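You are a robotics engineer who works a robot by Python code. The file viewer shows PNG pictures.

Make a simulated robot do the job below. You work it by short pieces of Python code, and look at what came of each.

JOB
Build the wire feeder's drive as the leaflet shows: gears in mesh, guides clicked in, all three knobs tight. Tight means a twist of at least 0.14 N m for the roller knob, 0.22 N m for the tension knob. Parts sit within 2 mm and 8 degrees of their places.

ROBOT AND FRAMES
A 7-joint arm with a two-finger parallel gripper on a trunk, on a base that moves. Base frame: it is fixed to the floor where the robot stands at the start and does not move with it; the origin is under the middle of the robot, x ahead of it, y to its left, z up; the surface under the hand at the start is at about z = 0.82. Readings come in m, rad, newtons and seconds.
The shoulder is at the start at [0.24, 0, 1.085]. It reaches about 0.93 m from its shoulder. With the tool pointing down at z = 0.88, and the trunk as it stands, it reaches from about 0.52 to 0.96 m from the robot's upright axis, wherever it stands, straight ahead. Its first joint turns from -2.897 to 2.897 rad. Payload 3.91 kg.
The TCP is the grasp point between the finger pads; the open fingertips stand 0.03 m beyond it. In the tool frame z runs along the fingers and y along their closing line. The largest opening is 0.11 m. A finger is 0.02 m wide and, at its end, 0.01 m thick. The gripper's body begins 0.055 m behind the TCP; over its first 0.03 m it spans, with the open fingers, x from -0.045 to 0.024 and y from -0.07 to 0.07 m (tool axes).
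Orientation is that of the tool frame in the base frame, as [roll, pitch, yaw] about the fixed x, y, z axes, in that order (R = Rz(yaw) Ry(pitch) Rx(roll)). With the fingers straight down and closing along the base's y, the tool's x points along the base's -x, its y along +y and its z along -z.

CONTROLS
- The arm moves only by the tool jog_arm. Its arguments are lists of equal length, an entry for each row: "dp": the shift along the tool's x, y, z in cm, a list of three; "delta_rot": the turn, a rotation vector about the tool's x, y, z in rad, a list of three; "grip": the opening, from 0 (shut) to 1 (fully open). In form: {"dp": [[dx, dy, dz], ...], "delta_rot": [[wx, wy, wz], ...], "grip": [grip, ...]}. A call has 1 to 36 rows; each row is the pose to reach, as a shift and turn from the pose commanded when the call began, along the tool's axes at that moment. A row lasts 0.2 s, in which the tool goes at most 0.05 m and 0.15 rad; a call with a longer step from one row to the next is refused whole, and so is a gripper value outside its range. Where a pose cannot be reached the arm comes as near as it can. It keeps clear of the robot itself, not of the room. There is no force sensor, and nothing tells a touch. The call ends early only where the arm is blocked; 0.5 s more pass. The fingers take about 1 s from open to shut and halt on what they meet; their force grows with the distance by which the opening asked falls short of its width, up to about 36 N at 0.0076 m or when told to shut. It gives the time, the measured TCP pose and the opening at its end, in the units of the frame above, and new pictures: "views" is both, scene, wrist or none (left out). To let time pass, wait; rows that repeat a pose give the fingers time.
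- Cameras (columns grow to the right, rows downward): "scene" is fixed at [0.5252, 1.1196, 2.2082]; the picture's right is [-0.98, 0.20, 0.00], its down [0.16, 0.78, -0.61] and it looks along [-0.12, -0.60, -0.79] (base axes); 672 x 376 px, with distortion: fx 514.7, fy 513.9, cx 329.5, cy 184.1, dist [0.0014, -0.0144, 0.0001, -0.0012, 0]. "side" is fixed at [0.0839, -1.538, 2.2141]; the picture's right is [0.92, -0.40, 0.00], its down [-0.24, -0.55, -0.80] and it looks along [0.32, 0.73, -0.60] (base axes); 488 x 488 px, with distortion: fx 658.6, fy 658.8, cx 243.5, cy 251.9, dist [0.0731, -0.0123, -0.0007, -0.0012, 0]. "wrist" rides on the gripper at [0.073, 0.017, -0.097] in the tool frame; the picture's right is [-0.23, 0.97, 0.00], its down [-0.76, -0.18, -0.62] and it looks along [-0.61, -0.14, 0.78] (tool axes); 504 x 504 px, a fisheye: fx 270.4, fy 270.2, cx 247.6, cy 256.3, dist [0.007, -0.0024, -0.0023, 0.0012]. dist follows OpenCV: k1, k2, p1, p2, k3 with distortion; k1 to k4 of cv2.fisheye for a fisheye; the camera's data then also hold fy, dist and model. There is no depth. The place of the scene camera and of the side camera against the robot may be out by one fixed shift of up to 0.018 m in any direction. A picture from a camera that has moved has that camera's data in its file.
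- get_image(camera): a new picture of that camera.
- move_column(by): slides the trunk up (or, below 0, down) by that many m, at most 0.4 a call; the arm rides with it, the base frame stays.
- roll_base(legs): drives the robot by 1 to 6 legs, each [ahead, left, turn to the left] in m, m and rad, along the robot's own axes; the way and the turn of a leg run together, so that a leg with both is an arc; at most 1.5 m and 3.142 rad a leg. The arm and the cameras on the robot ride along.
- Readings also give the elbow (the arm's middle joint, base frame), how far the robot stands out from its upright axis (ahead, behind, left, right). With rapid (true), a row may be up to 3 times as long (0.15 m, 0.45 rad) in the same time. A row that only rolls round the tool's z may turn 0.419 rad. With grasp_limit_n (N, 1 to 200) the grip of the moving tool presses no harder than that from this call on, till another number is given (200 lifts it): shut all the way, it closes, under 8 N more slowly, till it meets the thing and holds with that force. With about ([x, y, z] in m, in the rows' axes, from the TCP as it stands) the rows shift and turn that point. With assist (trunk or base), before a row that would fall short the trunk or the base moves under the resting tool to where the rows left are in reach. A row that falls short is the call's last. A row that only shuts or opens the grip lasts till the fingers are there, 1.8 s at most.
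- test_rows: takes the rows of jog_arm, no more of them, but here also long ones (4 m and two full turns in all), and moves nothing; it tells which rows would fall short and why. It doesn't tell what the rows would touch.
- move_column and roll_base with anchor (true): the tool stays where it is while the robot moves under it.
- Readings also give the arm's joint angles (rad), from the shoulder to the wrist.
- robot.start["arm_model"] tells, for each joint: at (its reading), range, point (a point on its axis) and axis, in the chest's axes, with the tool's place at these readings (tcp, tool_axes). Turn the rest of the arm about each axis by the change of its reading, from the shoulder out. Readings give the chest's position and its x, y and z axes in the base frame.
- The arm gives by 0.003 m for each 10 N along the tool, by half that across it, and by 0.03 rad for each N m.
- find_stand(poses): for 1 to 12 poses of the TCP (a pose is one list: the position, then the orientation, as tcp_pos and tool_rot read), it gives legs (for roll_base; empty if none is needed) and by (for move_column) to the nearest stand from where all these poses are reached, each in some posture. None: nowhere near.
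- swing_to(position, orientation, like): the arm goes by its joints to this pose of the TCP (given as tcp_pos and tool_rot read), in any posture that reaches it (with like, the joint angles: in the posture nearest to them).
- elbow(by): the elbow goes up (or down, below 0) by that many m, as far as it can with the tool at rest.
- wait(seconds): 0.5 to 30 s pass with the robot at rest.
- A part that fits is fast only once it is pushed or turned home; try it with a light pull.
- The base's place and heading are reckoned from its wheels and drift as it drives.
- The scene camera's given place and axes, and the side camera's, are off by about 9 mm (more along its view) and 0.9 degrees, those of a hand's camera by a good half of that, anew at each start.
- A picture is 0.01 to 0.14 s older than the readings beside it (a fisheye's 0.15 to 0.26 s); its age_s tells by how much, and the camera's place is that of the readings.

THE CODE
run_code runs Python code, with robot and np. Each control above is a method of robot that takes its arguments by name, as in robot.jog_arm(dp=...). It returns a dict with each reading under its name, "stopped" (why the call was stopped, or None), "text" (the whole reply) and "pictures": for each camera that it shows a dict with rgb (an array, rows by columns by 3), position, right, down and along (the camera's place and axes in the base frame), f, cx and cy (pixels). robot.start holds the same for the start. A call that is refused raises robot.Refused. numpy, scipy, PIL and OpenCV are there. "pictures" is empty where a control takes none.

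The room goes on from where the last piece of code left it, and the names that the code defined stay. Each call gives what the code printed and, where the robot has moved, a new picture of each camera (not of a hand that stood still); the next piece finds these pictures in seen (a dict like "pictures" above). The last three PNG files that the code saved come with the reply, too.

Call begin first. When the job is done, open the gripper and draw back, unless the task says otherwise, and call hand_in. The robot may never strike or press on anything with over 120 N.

Request:
begin()

```text
The code runs in /workdir/runs/start0.
time: 0.0
tcp_pos: [0.536, 0.1466, 1.1819]
tool_rot: [-3.141, 0.001, -3.14]
finger_gap: 0.1099
joint angles: [0.634, 1.908, -0.894, 2.0, -0.932, 1.981, -1.518]
elbow: [0.5259, -0.1768, 1.2229]
trunk travel left (down, up): [-0.6, 0.082]
robot x, y, heading: [-0.001, 0.0005, -0.001]
stands out: [0.609, 0.34, 0.34, 0.34]
chest position: [0.1402, 0.0008, 1.0845]
chest axes: [[1.0, 0.0, 0.0], [0.0, 1.0, 0.0], [0.0, 0.0, 1.0]]
at 0 s; pictures: scene, wrist, side
```

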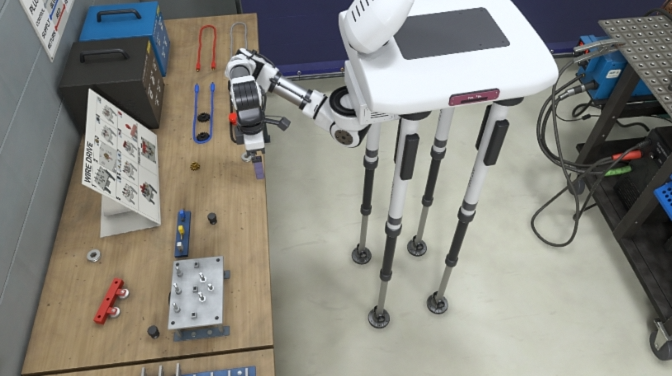

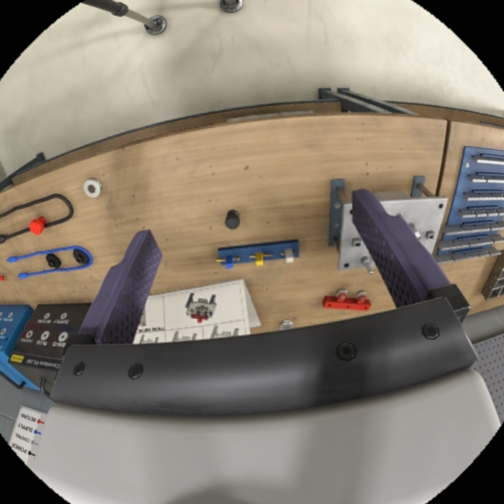

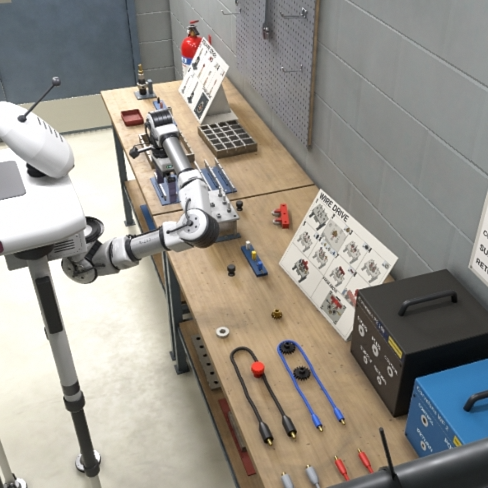

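```python
import json
s=robot.start
for k,v in s.items():
    if k=='pictures':
        for c,p in v.items():
            print(c,{kk:(vv if kk!='rgb' else vv.shape) for kk,vv in p.items()})
    else: print(k,v)
from PIL import Image
def up(img,name,box=None,sc=3):
    im=Image.fromarray(img)
    if box: im=im.crop(box)
    im=im.resize((int(im.width*sc),int(im.height*sc)),Image.LANCZOS); im.save(name)
up(s['pictures']['scene']['rgb'],'a.png',(20,0,300,376),3.5)
up(s['pictures']['side']['rgb'],'b.png',(140,150,440,488),3.5)
up(s['pictures']['wrist']['rgb'],'c.png',None,2.5)
```

```text
stopped None
text time: 0.0
tcp_pos: [0.536, 0.1466, 1.1819]
tool_rot: [-3.141, 0.001, -3.14]
finger_gap: 0.1099
joint angles: [0.634, 1.908, -0.894, 2.0, -0.932, 1.981, -1.518]
elbow: [0.5259, -0.1768, 1.2229]
trunk travel left (down, up): [-0.6, 0.082]
robot x, y, heading: [-0.001, 0.0005, -0.001]
stands out: [0.609, 0.34, 0.34, 0.34]
chest position: [0.1402, 0.0008, 1.0845]
chest axes: [[1.0, 0.0, 0.0], [0.0, 1.0, 0.0], [0.0, 0.0, 1.0]]
time 0.0
tcp_pos [0.536, 0.1466, 1.1819]
tool_rot [-3.141, 0.001, -3.14]
finger_gap 0.1099
joint angles [0.634, 1.908, -0.894, 2.0, -0.932, 1.981, -1.518]
elbow [0.5259, -0.1768, 1.2229]
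trunk travel left (down, up) [-0.6, 0.082]
robot x, y, heading [-0.001, 0.0005, -0.001]
stands out [0.609, 0.34, 0.34, 0.34]
chest position [0.1402, 0.0008, 1.0845]
chest axes [[1.0, 0.0, 0.0], [0.0, 1.0, 0.0], [0.0, 0.0, 1.0]]
scene {'position': array([0.5252, 1.1196, 2.2082]), 'right': array([-0.9802,  0.1981,  0.    ]), 'down': array([ 0.157 ,  0.7772, -0.6094]), 'along': array([-0.1207, -0.5973, -0.7929]), 'f': 514.7, 'cx': 329.5, 'cy': 184.1, 'fy': 513.9, 'dist': array([ 0.0014, -0.0144,  0.0001, -0.0012,  0.    ]), 'model': 'radial', 'age_s': 0.086, 'rgb': (376, 672, 3)}
wrist {'position': array([0.4625, 0.1646, 1.2791]), 'right': array([ 2.280e-01,  9.737e-01, -8.000e-04]), 'down': array([ 0.7618, -0.1778,  0.6228]), 'along': array([ 0.6063, -0.1426, -0.7823]), 'f': 270.4, 'cx': 247.6, 'cy': 256.3, 'fy': 270.2, 'dist': array([ 0.007 , -0.0024, -0.0023,  0.0012]), 'model': 'fisheye', 'age_s': 0.221, 'rgb': (504, 504, 3)}
side {'position': array([ 0.0839, -1.538 ,  2.2141]), 'right': array([ 0.9162, -0.4006,  0.    ]), 'down': array([-0.2404, -0.5498, -0.8   ]), 'along': array([ 0.3205,  0.733 , -0.6   ]), 'f': 658.6, 'cx': 243.5, 'cy': 251.9, 'fy': 658.8, 'dist': array([ 0.0731, -0.0123, -0.0007, -0.0012,  0.    ]), 'model': 'radial', 'age_s': 0.077, 'rgb': (488, 488, 3)}
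arm_model {'at': [0.63408, 1.90764, -0.89448, 2.00102, -0.93201, 1.98112, -1.51791], 'range': [[-2.86234, 2.86234], [-1.15192, 2.16421], [-2.56563, 2.56563], [0.03491, 2.56563], [-2.86234, 2.86234], [-2.00713, 2.00713], [-3.00197, 3.00197]], 'point': [[0.1, 0.0, 0.1], [0.1, 0.0, 0.0], [0.1821, -0.0604, 0.0357], [0.3841, -0.1748, 0.1398], [0.4073, -0.0762, 0.2051], [0.3954, 0.1479, 0.3028], [0.3954, 0.1479, 0.2328]], 'axis': [[0.0, 0.0, -1.0], [-0.5925, -0.8056, 0.0], [0.7603, -0.5592, 0.3305], [-0.5785, -0.3516, 0.736], [-0.0486, 0.9156, 0.3992], [-0.9986, -0.053, -0.0001], [0.0001, 0.0003, -1.0]], 'slides': [False, False, False, False, False, False, False], 'tcp': [0.3954, 0.148, 0.0978], 'tool_axes': [[-1.0, -0.0001, -0.0001], [-0.0001, 1.0, 0.0003], [0.0001, 0.0003, -1.0]]}
at 0 s; pictures: a.png, b.png, c.png
```

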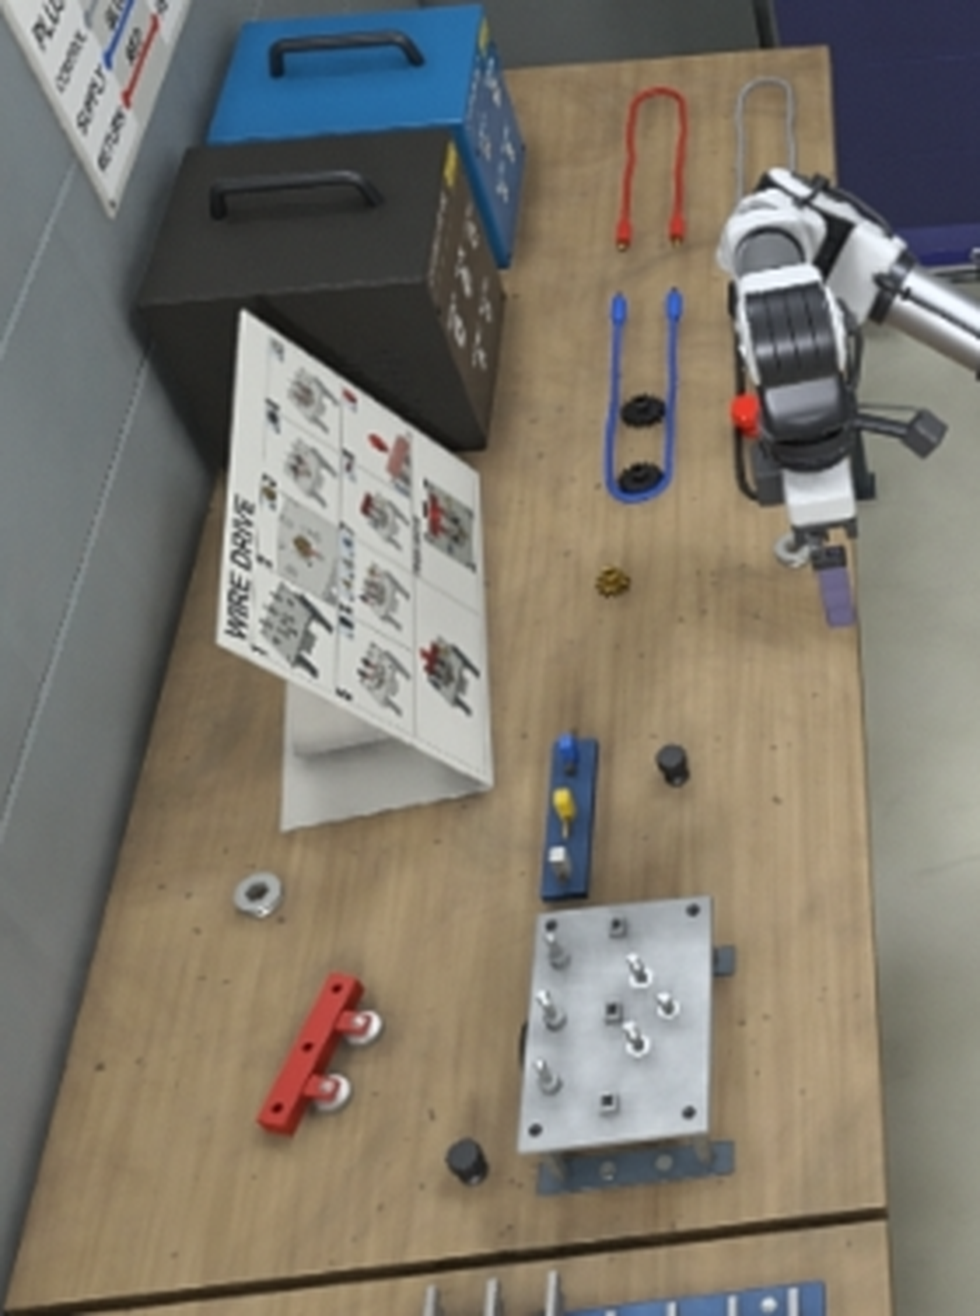

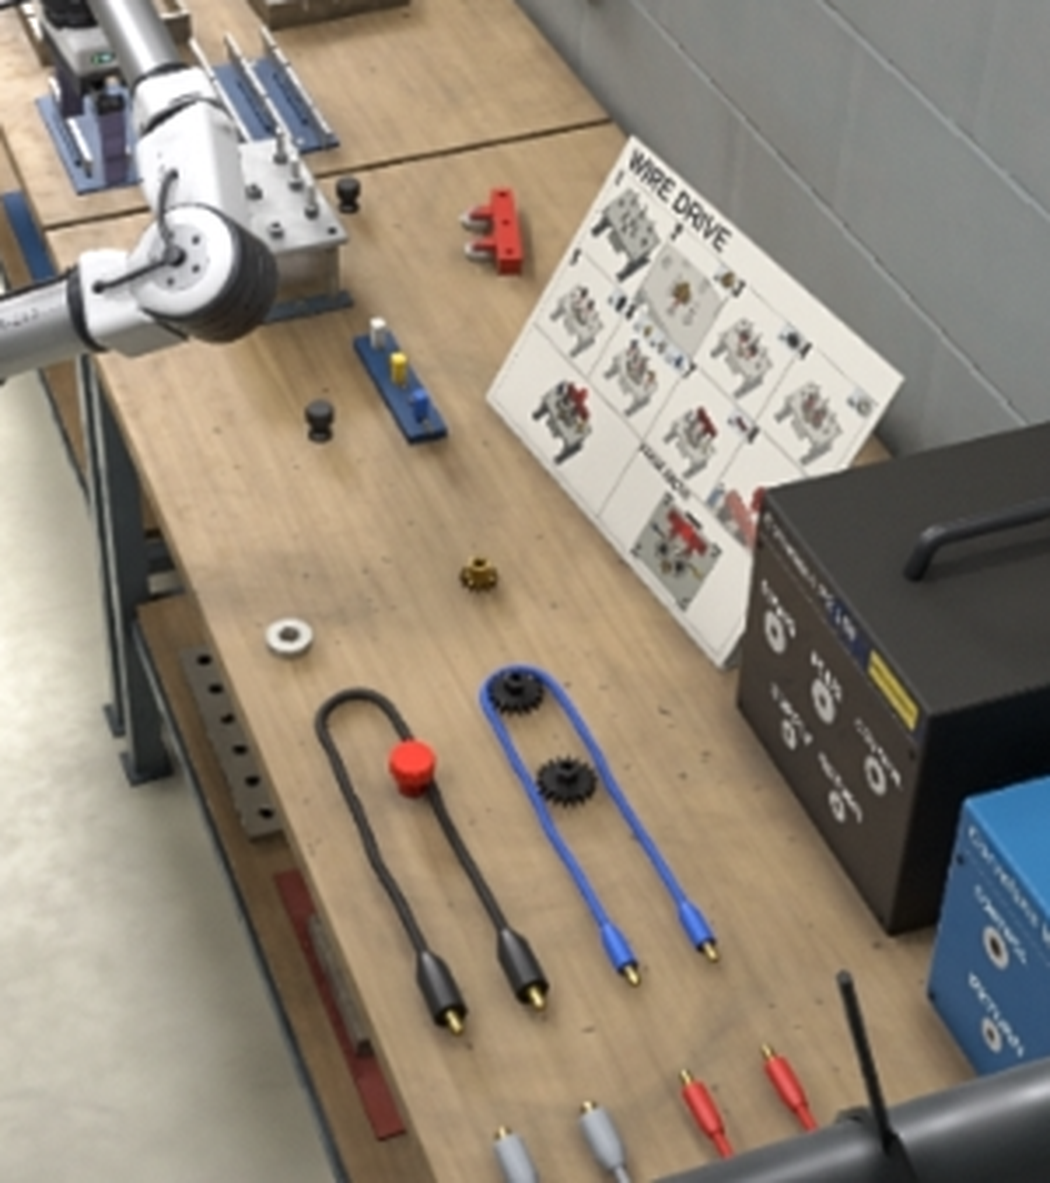

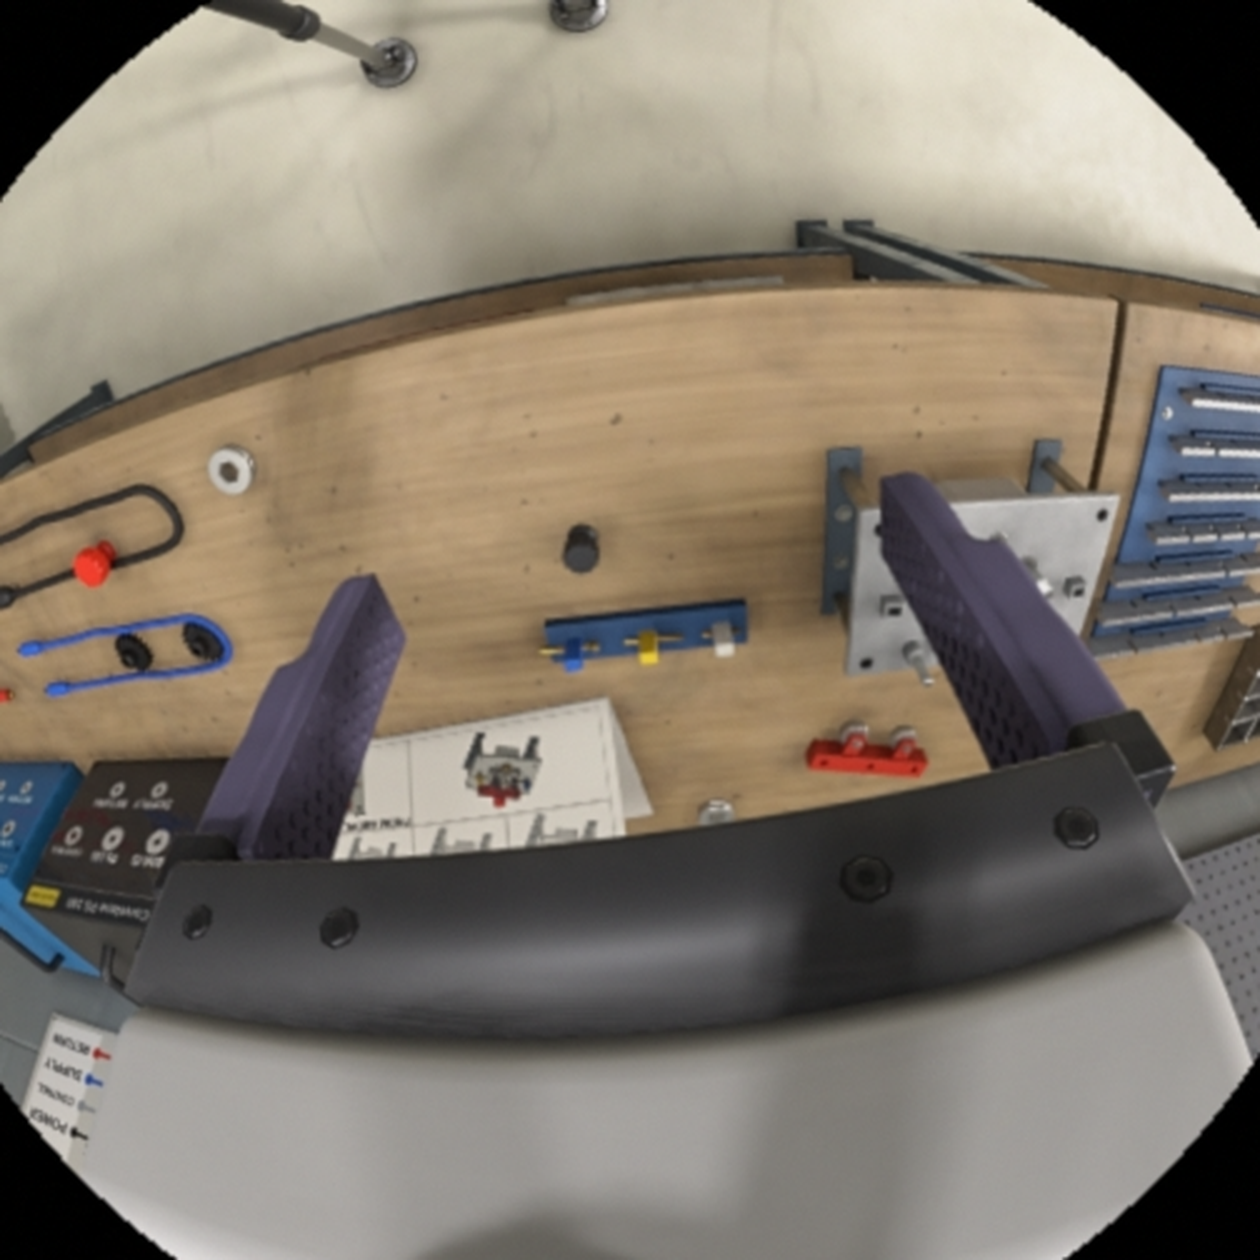

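```python
import cv2, time
from scipy.spatial.transform import Rotation as Rot
from scipy.optimize import least_squares
np.set_printoptions(precision=4,suppress=True,linewidth=150)
def camR(p): return np.stack([p['right'],p['down'],p['along']],1)
def orth(M):
    U,S,Vt=np.linalg.svd(M); return U@Vt
def K_(p): return np.array([[p['f'],0,p['cx']],[0,p['fy'],p['cy']],[0,0,1.]])
def ray_cam(p,uv):
    uv=np.asarray(uv,float).reshape(-1,2)
    if p['model']=='fisheye':
        x=(uv[:,0]-p['cx'])/p['f']; y=(uv[:,1]-p['cy'])/p['fy']
        td=np.hypot(x,y); th=td.copy(); k=p['dist']
        for i in range(8):
            t2=th*th
            th=td/(1+k[0]*t2+k[1]*t2**2+k[2]*t2**3+k[3]*t2**4)
        s=np.sin(th)/np.maximum(td,1e-9)
        return np.stack([x*s,y*s,np.cos(th)],1)
    n=cv2.undistortPoints(uv.reshape(-1,1,2),K_(p),np.array(p['dist'],float)).reshape(-1,2)
    d=np.c_[n,np.ones(len(n))]; return d/np.linalg.norm(d,axis=1)[:,None]
def ray(p,uv): return ray_cam(p,uv)@orth(camR(p)).T
def proj_cam(p,X):
    X=np.asarray(X,float).reshape(-1,3)
    if p['model']=='fisheye':
        r=np.hypot(X[:,0],X[:,1]); th=np.arctan2(r,X[:,2]); k=p['dist']; t2=th*th
        td=th*(1+k[0]*t2+k[1]*t2**2+k[2]*t2**3+k[3]*t2**4); s=td/np.maximum(r,1e-12)
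        return np.stack([p['cx']+p['f']*X[:,0]*s,p['cy']+p['fy']*X[:,1]*s],1)
    k1,k2,p1,p2,k3=p['dist']; x=X[:,0]/X[:,2]; y=X[:,1]/X[:,2]; r2=x*x+y*y
    rad=1+k1*r2+k2*r2**2+k3*r2**3
    xd=x*rad+2*p1*x*y+p2*(r2+2*x*x); yd=y*rad+p1*(r2+2*y*y)+2*p2*x*y
    return np.stack([p['cx']+p['f']*xd,p['cy']+p['fy']*yd],1)
def proj(p,X):
    X=np.asarray(X,float).reshape(-1,3)
    return proj_cam(p,(X-p['position'])@orth(camR(p)))
def onz(p,uv,z):
    d=ray(p,uv); t=(z-p['position'][2])/d[:,2]; return p['position']+d*t[:,None]
def tri(obs):
    A=np.zeros((3,3)); b=np.zeros(3)
    for p,uv in obs:
        d=ray(p,uv)[0]; M=np.eye(3)-np.outer(d,d); A+=M; b+=M@p['position']
    X=np.linalg.solve(A,b)
    return X,[ (proj(p,X)[0]-np.array(uv)).round(1) for p,uv in obs]
P0=robot.start['pictures']
sc=P0['scene']; sd=P0['side']; w0=P0['wrist']
def A(u,v): return (20+u/3.5-0.36,v/3.5-0.36)
def B(u,v): return (140+u/3.5-0.36,150+v/3.5-0.36)
def C(u,v): return (u/2.5-0.3,v/2.5-0.3)
print('leaf TL',tri([(sc,A(217,642)),(sd,B(632,135))]))
print('leaf TR',tri([(sc,A(243,310)),(sd,B(905,378))]))
print('leaf BL',tri([(sc,A(492,785)),(sd,B(487,400)),(w0,C(608,699))]))
print('leaf BR',tri([(sc,A(478,468)),(sd,B(724,668))]))
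print('brass',tri([(sc,A(612,580)),(sd,B(479,573))]))
print('knob1',tri([(sc,A(672,757)),(sd,B(319,410)),(w0,C(581,555))]))
print('knob2',tri([(sc,A(465,1153)),(sd,B(348,185))]))
print('gearA',tri([(sc,A(640,478)),(sd,B(517,690)),(w0,C(203,641))]))
print('gearB',tri([(sc,A(643,410)),(sd,B(567,780)),(w0,C(133,652))]))
print('redknob',tri([(sc,A(745,410)),(sd,B(412,760)),(w0,C(92,567))]))
print('roller1',tri([(sd,B(289,635)),(w0,C(231,470))]))
print('roller2',tri([(sc,A(257,892)),(w0,C(716,812))]))
print('arm',tri([(sc,A(308,1047)),(sd,B(505,225)),(w0,C(865,763))]))
print('yellow',tri([(sc,A(564,797)),(sd,B(398,358)),(w0,C(648,655))]))
print('plate corners',tri([(sc,A(539,913)),(sd,B(347,237)),(w0,C(846,673))]))
print(onz(sc,[A(539,913),A(712,896),A(710,1131),A(517,1151)],0.90))
```

```text
leaf TL (array([1.0585, 0.0938, 1.0522]), [array([-7.5, -2.1]), array([-5.2,  3.3])])
leaf TR (array([ 1.077 , -0.3284,  1.0466]), [array([-7.6, -3. ]), array([-7.3,  4.7])])
leaf BL (array([0.9063, 0.0705, 0.7895]), [array([-6.4, -6.9]), array([-4. ,  4.5]), array([ 8.7, -2.8])])
leaf BR (array([ 0.927 , -0.3354,  0.7832]), [array([-6.9, -1.8]), array([-7.6,  3.7])])
brass (array([ 0.7877, -0.1404,  0.7862]), [array([-6.3, -1.1]), array([-6.4,  2.6])])
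knob1 (array([0.7321, 0.0923, 0.8143]), [array([-5.7, -6.5]), array([-4.7,  5. ]), array([11.2, -1. ])])
knob2 (array([0.9218, 0.4685, 0.8149]), [array([-7.6, -0.8]), array([-4.8,  2.1])])
gearA (array([ 0.741 , -0.3044,  0.8002]), [array([-4., -9.]), array([-7.6,  4.2]), array([11.8, -0.9])])
gearB (array([ 0.7317, -0.4099,  0.8005]), [array([-3.7, -9.2]), array([-8.5,  3.9]), array([11.3, -0.8])])
redknob (array([ 0.617 , -0.3578,  0.8255]), [array([-3.2, -8.8]), array([-8.3,  3. ]), array([12.5, -0.4])])
roller1 (array([ 0.5886, -0.186 ,  0.8264]), [array([-5. ,  2.4]), array([1.8, 7.8])])
roller2 (array([1.1134, 0.1436, 0.7754]), [array([-4.3, -5.8]), array([ 4.2, -6.4])])
arm (array([1.0571, 0.3252, 0.8027]), [array([-7.6, -5.9]), array([-2.5,  4.2]), array([ 6.6, -2.9])])
yellow (array([0.8327, 0.1246, 0.8253]), [array([-6.6, -6.6]), array([-4.1,  4.9]), array([ 9.8, -2.4])])
plate corners (array([0.8474, 0.2808, 0.8733]), [array([-7.5, -4.7]), array([-3.3,  3.9]), array([ 6.9, -3. ])])
[[0.82   0.3173 0.9   ]
 [0.6797 0.3295 0.9   ]
 [0.6963 0.5336 0.9   ]
 [0.8397 0.5206 0.9   ]]
at 0 s; pictures: none, as the robot has not moved
```

```python
D0=np.diag([-1.,1,-1])
def Rd(yaw=0,pitch=0,roll=0):
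    return Rot.from_euler('z',yaw,degrees=True).as_matrix()@Rot.from_euler('y',-pitch,degrees=True).as_matrix()@Rot.from_euler('x',roll,degrees=True).as_matrix()@D0
class S: pass
def Rof(r): return Rot.from_euler('xyz',r['tool_rot']).as_matrix()
def sync(r):
    S.r=r; S.p=np.array(r['tcp_pos'],float); S.R=Rof(r)
sync(robot.start); S.g=1.0
def rows_to(p,R,step=0.03,rstep=0.1,p0=None,R0=None,n=None):
    p0=S.p if p0 is None else p0; R0=S.R if R0 is None else R0
    rv=Rot.from_matrix(R0.T@R).as_rotvec(); d=np.array(p)-p0
    if n is None: n=max(1,int(np.ceil(np.linalg.norm(d)/step-1e-6)),int(np.ceil(np.linalg.norm(rv)/rstep-1e-6)))
    return [(p0+d*i/n,R0@Rot.from_rotvec(rv*i/n).as_matrix()) for i in range(1,n+1)]
def mk(poses):
    dp=[(100*S.R.T@(p-S.p)).tolist() for p,R in poses]
    dr=[Rot.from_matrix(S.R.T@R).as_rotvec().tolist() for p,R in poses]
    return dp,dr
def run(poses,g=None,quiet=False,**kw):
    if g is not None: S.g=g
    for i in range(0,len(poses),36):
        ch=poses[i:i+36]; dp,dr=mk(ch)
        r=robot.jog_arm(dp=dp,delta_rot=dr,grip=[S.g]*len(ch),**kw)
        S.r=r
        if r['stopped']:
            print('STOPPED',r['text']); sync(r); return r
        S.p,S.R=np.array(ch[-1][0],float),ch[-1][1]
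    if not quiet: st()
    return r
def st():
    r=S.r
    e=(np.array(r['tcp_pos'])-S.p)*1000; er=np.degrees(Rot.from_matrix(Rof(r)@S.R.T).as_rotvec())
    print('t%.0f'%r['time'],'tcp',np.array(r['tcp_pos']),'err mm',e.round(1),'deg',er.round(2),'gap',r['finger_gap'],'q',np.round(r['joint angles'],2))
def goto(p=None,R=None,g=None,step=0.03,rstep=0.1,**kw):
    p=S.p if p is None else np.array(p,float); R=S.R if R is None else R
    return run(rows_to(p,R,step,rstep),g,**kw)
def test(p,R):
    dp,dr=mk(rows_to(np.array(p,float),R,n=12))
    return robot.test_rows(dp=dp,delta_rot=dr,grip=[S.g]*len(dp))['text']
SH=[]
def snap(tag=''):
    r=robot.get_image(camera='wrist'); p=r['pictures']['wrist']
    p['tcp']=np.array(S.r['tcp_pos'],float); p['R']=Rof(S.r); p['tag']=tag; p['gap']=S.r['finger_gap']; p['id']=len(SH)
    SH.append(p); return p
print(test([0.82,-0.15,1.07],Rd(0,45)))
r=goto([0.82,-0.15,1.07],Rd(0,45))
print(r['text'])
p=snap('leaf')
print({k:v for k,v in p.items() if k!='rgb'})
up(p['rgb'][::-1,::-1].copy(),'a.png',None,2.5)
```

```text
every row is in reach
t4 tcp [ 0.8184 -0.1497  1.069 ] err mm [-1.6  0.3 -1. ] deg [-0.02  0.08 -0.12] gap 0.1099 q [ 1.24  1.55 -1.21  1.89 -1.94  1.28 -2.49]
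time: 3.5
tcp_pos: [0.8184, -0.1497, 1.069]
tool_rot: [-3.141, 0.784, 3.14]
finger_gap: 0.1099
joint angles: [1.243, 1.553, -1.213, 1.894, -1.943, 1.285, -2.489]
elbow: [0.3889, -0.3312, 1.0888]
joints allow a turn about the tool's z of: [6.109, -0.524]
trunk travel left (down, up): [-0.6, 0.082]
robot x, y, heading: [-0.001, 0.0005, -0.001]
stands out: [0.847, 0.34, 0.34, 0.401]
chest position: [0.1398, -0.0004, 1.0832]
chest axes: [[1.0, 0.0, 0.0], [0.0, 1.0, -0.0002], [0.0, 0.0002, 1.0]]
{'position': array([ 0.6978, -0.1342,  1.0855]), 'right': array([0.1626, 0.9739, 0.1585]), 'down': array([ 0.0993, -0.1761,  0.9793]), 'along': array([ 0.9817, -0.1435, -0.1254]), 'f': 270.4, 'cx': 247.6, 'cy': 256.3, 'fy': 270.2, 'dist': array([ 0.007 , -0.0024, -0.0023,  0.0012]), 'model': 'fisheye', 'age_s': 0.251, 'tcp': array([ 0.8184, -0.1497,  1.069 ]), 'R': array([[-0.7081,  0.002 ,  0.7061],
       [ 0.0011,  1.    , -0.0017],
       [-0.7061, -0.0004, -0.7081]]), 'tag': 'leaf', 'gap': 0.1099, 'id': 0}
at 4 s; pictures: scene, wrist, side, a.png
```

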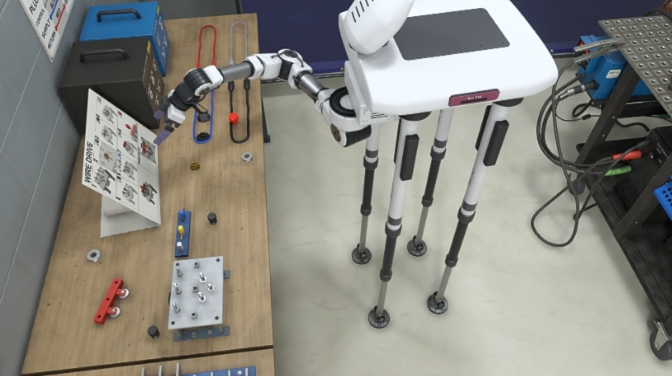

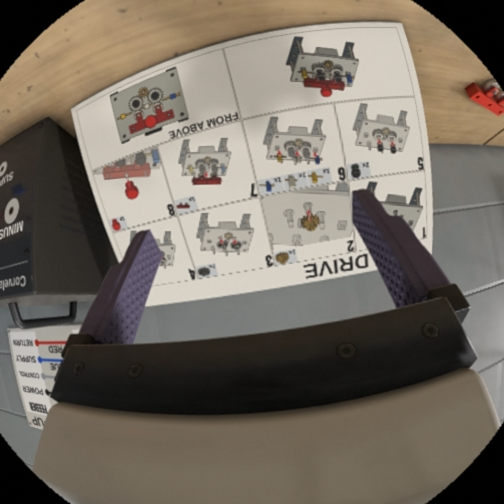

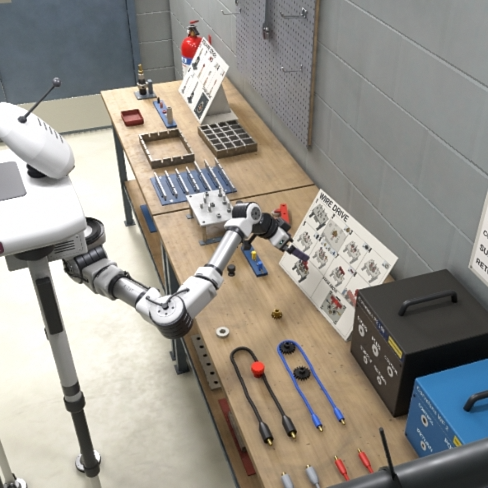

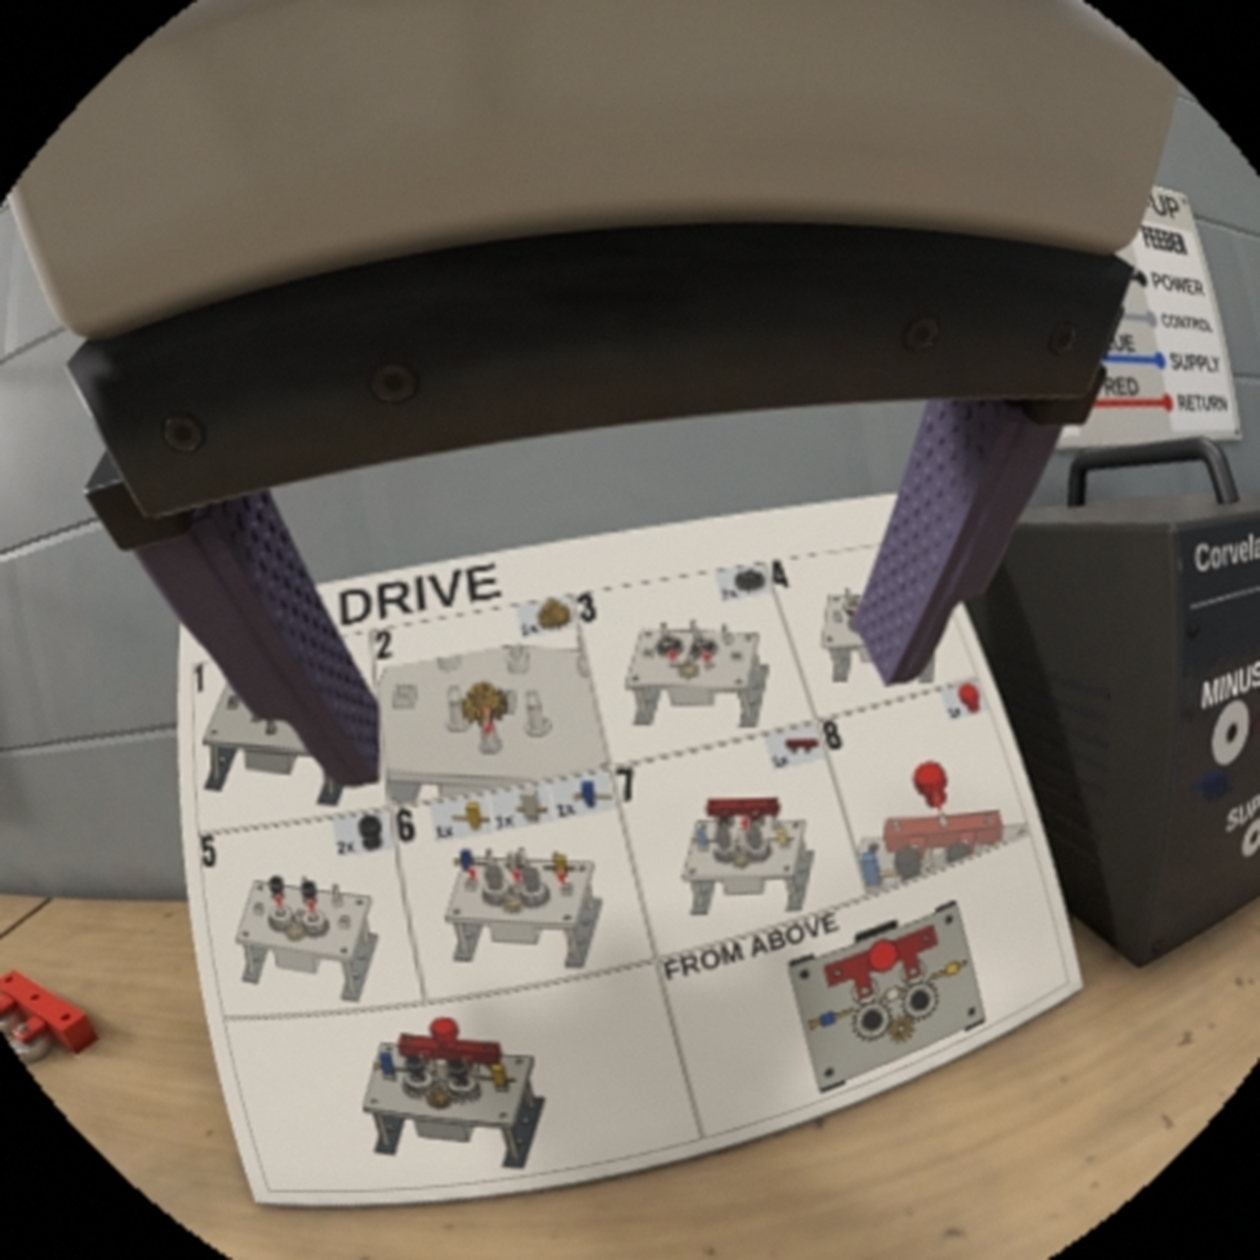

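```python
goto([0.83,-0.05,1.09],Rd(0,55)); p1=snap('leaf')
goto([0.83,-0.21,1.09],Rd(0,55)); p2=snap('leaf')
up(p1['rgb'],'a.png',None,2); up(p2['rgb'],'b.png',None,2)
```

```text
t5 tcp [ 0.8303 -0.0479  1.089 ] err mm [ 0.3  2.1 -1. ] deg [ 0.28 -0.12 -0.32] gap 0.1099 q [ 1.1   1.55 -1.24  2.02 -2.21  1.29 -2.2 ]
t6 tcp [ 0.8291 -0.211   1.09  ] err mm [-0.9 -1.   0. ] deg [ 0.35 -0.12 -0.11] gap 0.1099 q [ 1.34  1.47 -1.19  1.87 -2.02  1.11 -2.61]
at 6 s; pictures: scene, wrist, side, a.png, b.png
```

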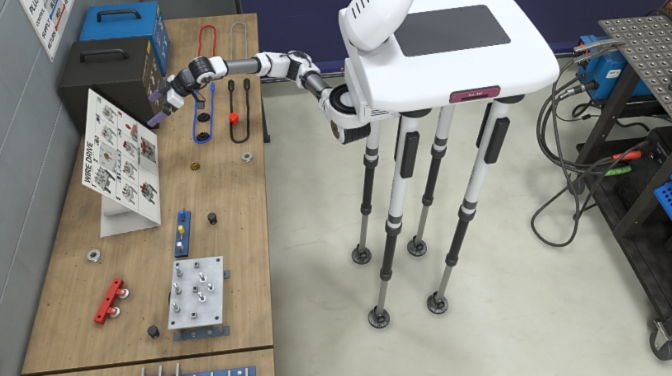

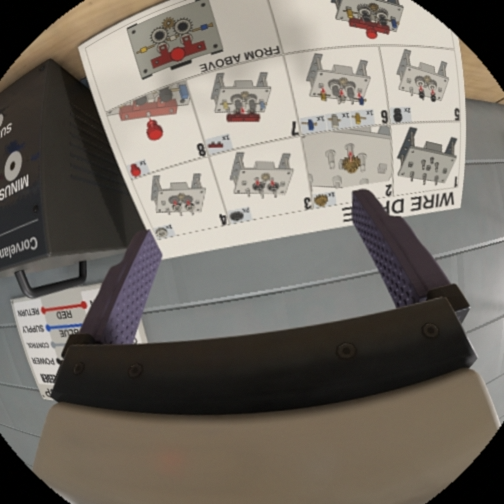

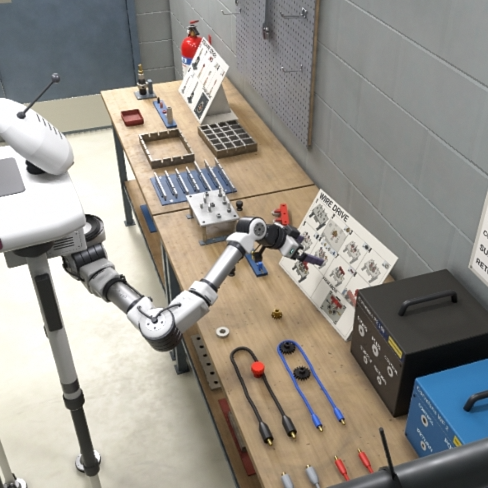

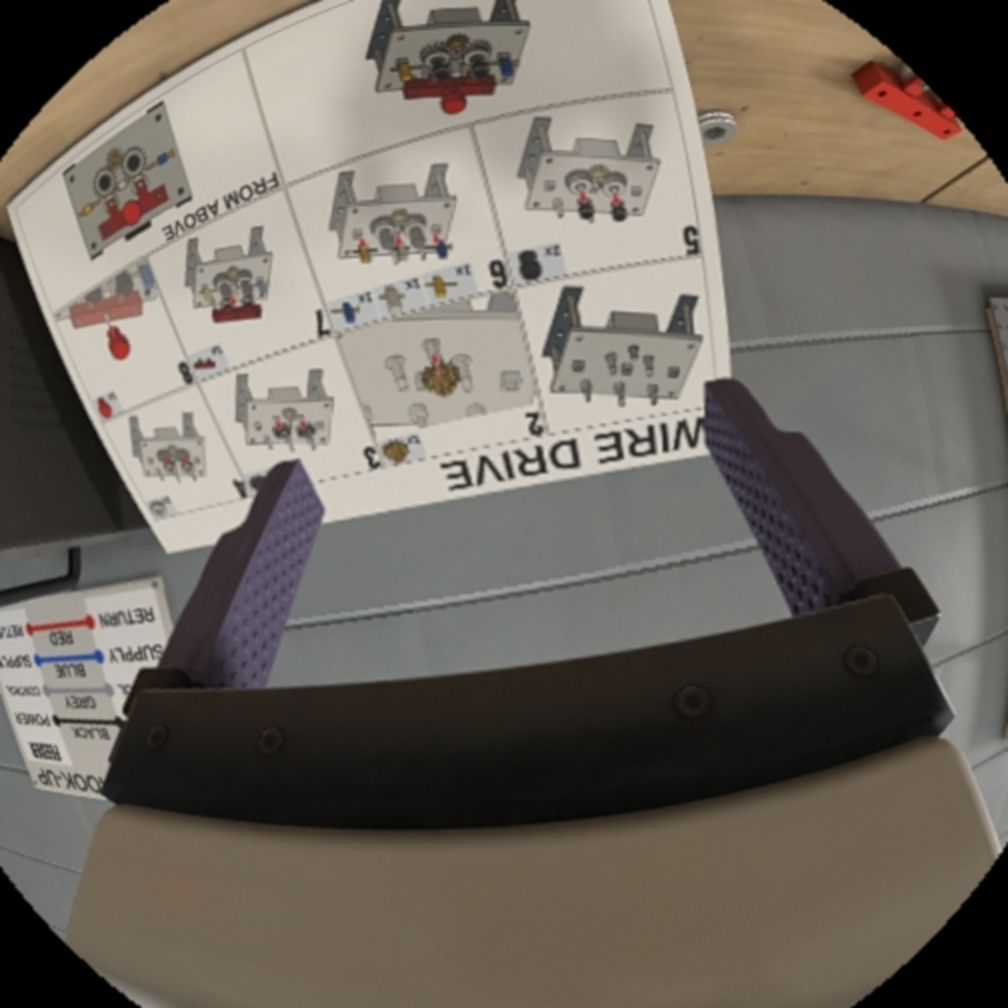

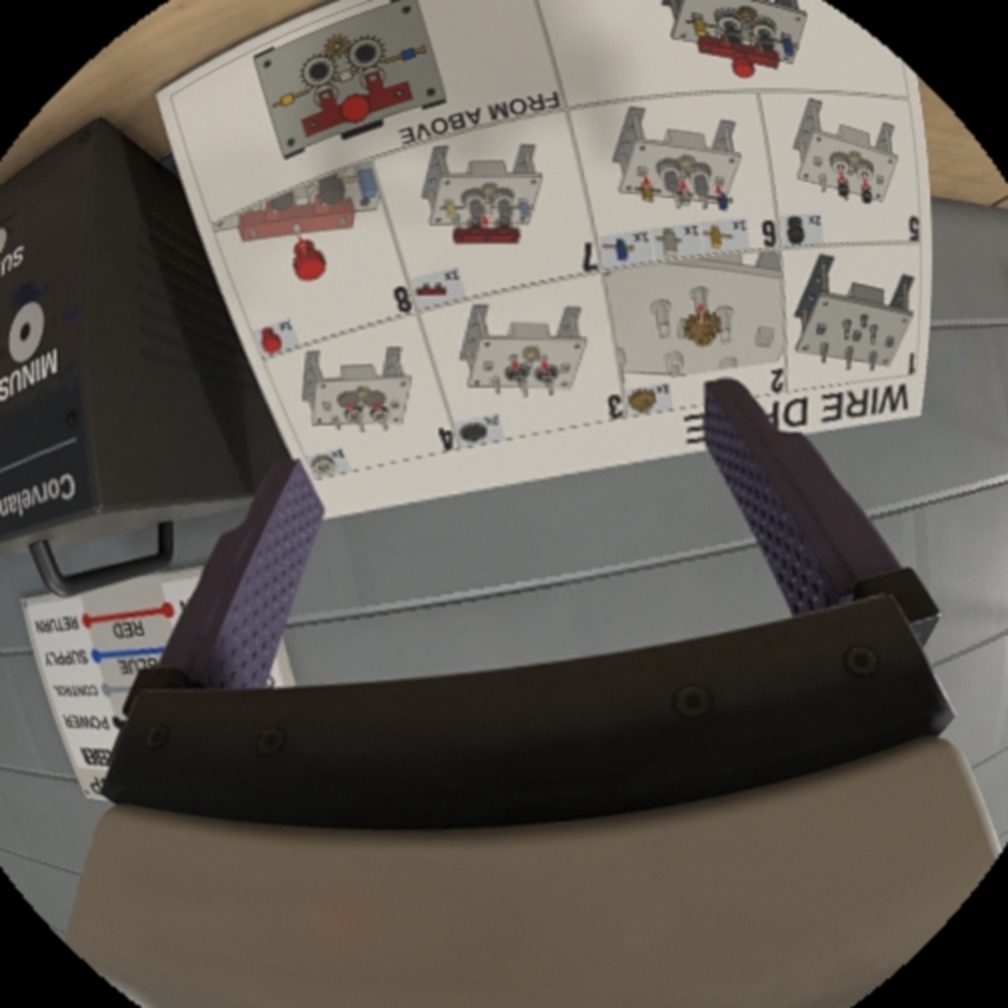

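```python
def H(u,v,s=2,o=(0,0)): return (o[0]+(u+0.5)/s-0.5,o[1]+(v+0.5)/s-0.5)
pts=[]
for a,b in [((8,206),(158,94)),((286,186),(568,109)),((471,124),(758,94)),((671,89),(908,98)),((702,256),(919,243)),((334,334),(602,271)),((195,386),(416,312)),((112,420),(266,358))]:
    X,e=tri([(p1,H(*a)),(p2,H(*b))]); print(X,e); pts.append(X)
pts=np.array(pts); c=pts.mean(0); U,Sg,Vt=np.linalg.svd(pts-c); n=Vt[2]*np.sign(Vt[2][2]); print(c,n,Sg)
LU=np.cross([0,0,1],n); LU/=np.linalg.norm(LU); LV=np.cross(LU,n)
print(LU,LV); Lc=c; Ln=n
print(np.c_[(pts-c)@LU,(pts-c)@LV])
def rect(p,c,U,V,w,h,res):
    us=np.arange(-w/2,w/2,res); vs=np.arange(-h/2,h/2,res)
    G=np.array(c)+us[None,:,None]*np.array(U)+vs[:,None,None]*np.array(V)
    uv=proj(p,G.reshape(-1,3)).reshape(len(vs),len(us),2).astype(np.float32)
    return cv2.remap(p['rgb'],uv[...,0],uv[...,1],cv2.INTER_CUBIC)
Image.fromarray(rect(SH[0],c,LU,LV,0.48,0.36,0.00035)).save('a.png')
```

```text
[ 0.9168 -0.3829  0.7975] [array([-0.1, -0.1]), array([0.1, 0.1])]
[ 0.9563 -0.1498  0.8925] [array([0.1, 0.2]), array([-0. , -0.2])]
[ 0.9511 -0.041   0.8958] [array([0.2, 0.7]), array([-0.1, -0.7])]
[0.9433 0.0649 0.8981] [array([-0. , -0.2]), array([0. , 0.2])]
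[0.9944 0.067  0.979 ] [array([0., 0.]), array([-0., -0.])]
[ 1.0029 -0.1503  0.9755] [array([0.1, 0.3]), array([-0.1, -0.4])]
[ 1.0042 -0.2598  0.9762] [array([-0.1, -0.3]), array([0.1, 0.4])]
[ 1.0315 -0.3771  0.9661] [array([-0.1, -0.2]), array([0.1, 0.2])]
[ 0.9751 -0.1536  0.9226] [-0.8519 -0.0701  0.519 ] [0.4739 0.1928 0.0151]
[ 0.082  -0.9966  0.    ] [-0.5173 -0.0425 -0.8547]
[[ 0.2237  0.1468]
 [-0.0053  0.0353]
 [-0.1142  0.0305]
 [-0.2203  0.0281]
 [-0.2183 -0.0676]
 [-0.001  -0.0598]
 [ 0.1082 -0.0564]
 [ 0.2273 -0.0569]]
at 6 s; pictures: a.png
```

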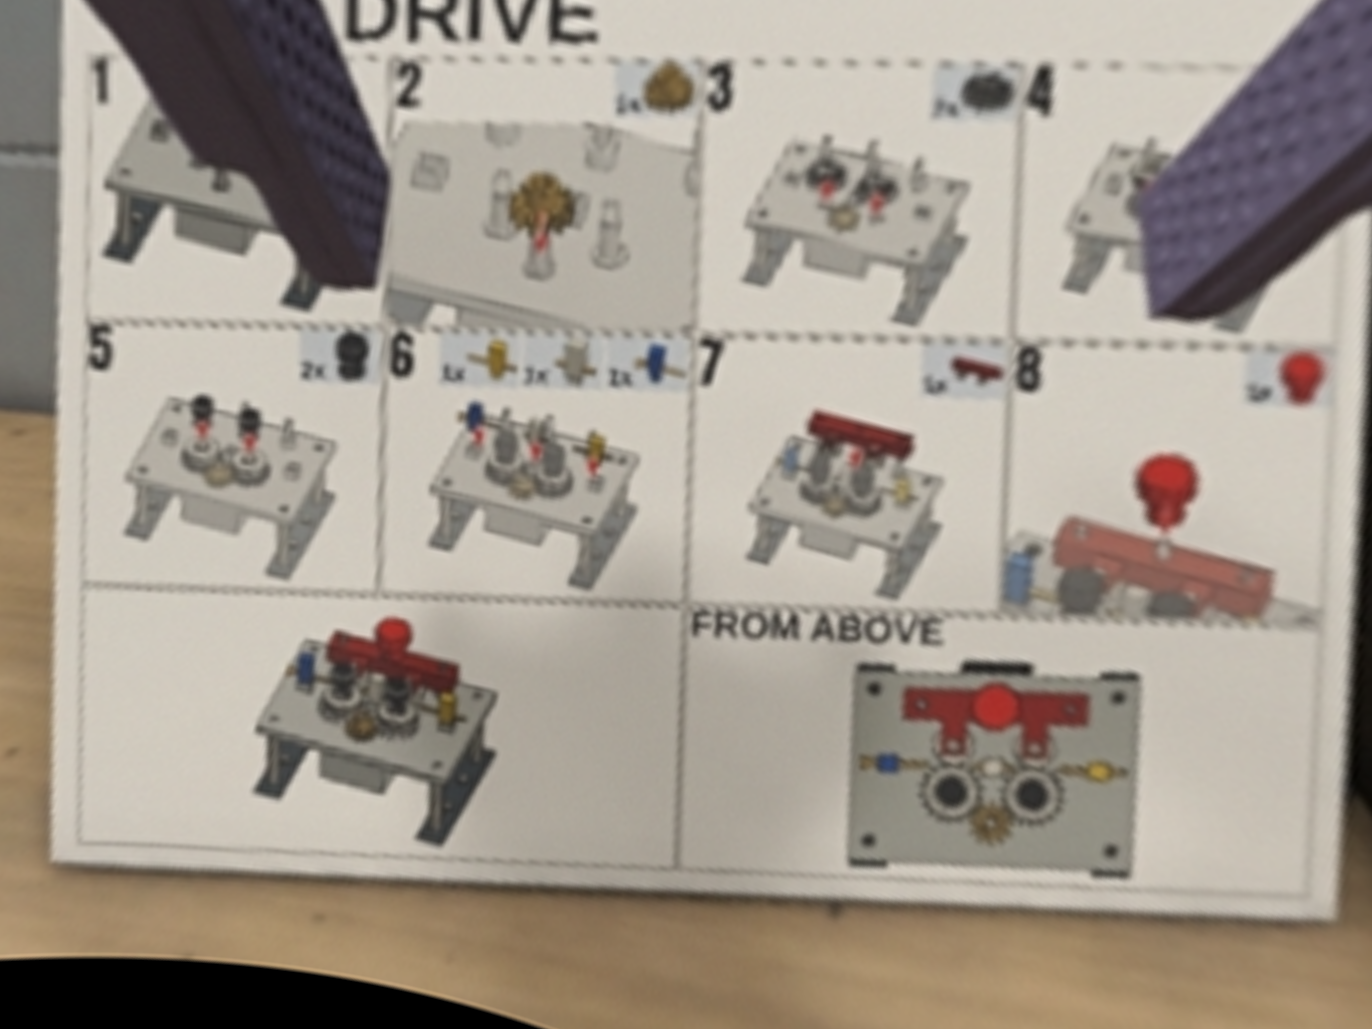

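```python
def leafview(u,v,d=0.075,pitch=55):
    R=Rd(4.7,pitch); Q=Lc+LU*u+LV*v
    p=Q+Ln*d-LV*0.04
    goto(p,R); return snap('leaf')
La=leafview(0.09,-0.06); Lb=leafview(-0.02,-0.06); Lc2=leafview(-0.13,-0.06)
Image.fromarray(rect(La,Lc+LU*0.11-LV*0.06,LU,LV,0.25,0.22,0.0002)).save('a.png')
Image.fromarray(rect(Lb,Lc-LU*0.01-LV*0.06,LU,LV,0.25,0.22,0.0002)).save('b.png')
Image.fromarray(rect(Lc2,Lc-LU*0.12-LV*0.06,LU,LV,0.25,0.22,0.0002)).save('c.png')
```

```text
t8 tcp [ 0.9686 -0.2427  1.0468] err mm [-1.7  1.6 -0.2] deg [0.08 0.06 0.15] gap 0.1099 q [ 1.03  1.47 -1.24  1.27 -1.88  0.91 -3.01]
t9 tcp [ 0.9573 -0.1315  1.0457] err mm [-4.   3.2 -1.3] deg [ 0.02 -0.06 -0.05] gap 0.1099 q [ 0.98  1.47 -1.29  1.5  -2.1   0.97 -2.66]
t10 tcp [ 0.9508 -0.0243  1.0464] err mm [-1.4  0.8 -0.6] deg [-0.02 -0.01 -0.11] gap 0.1099 q [ 0.85  1.48 -1.32  1.61 -2.26  1.07 -2.4 ]
at 10 s; pictures: scene, wrist, side, a.png, b.png, c.png
```

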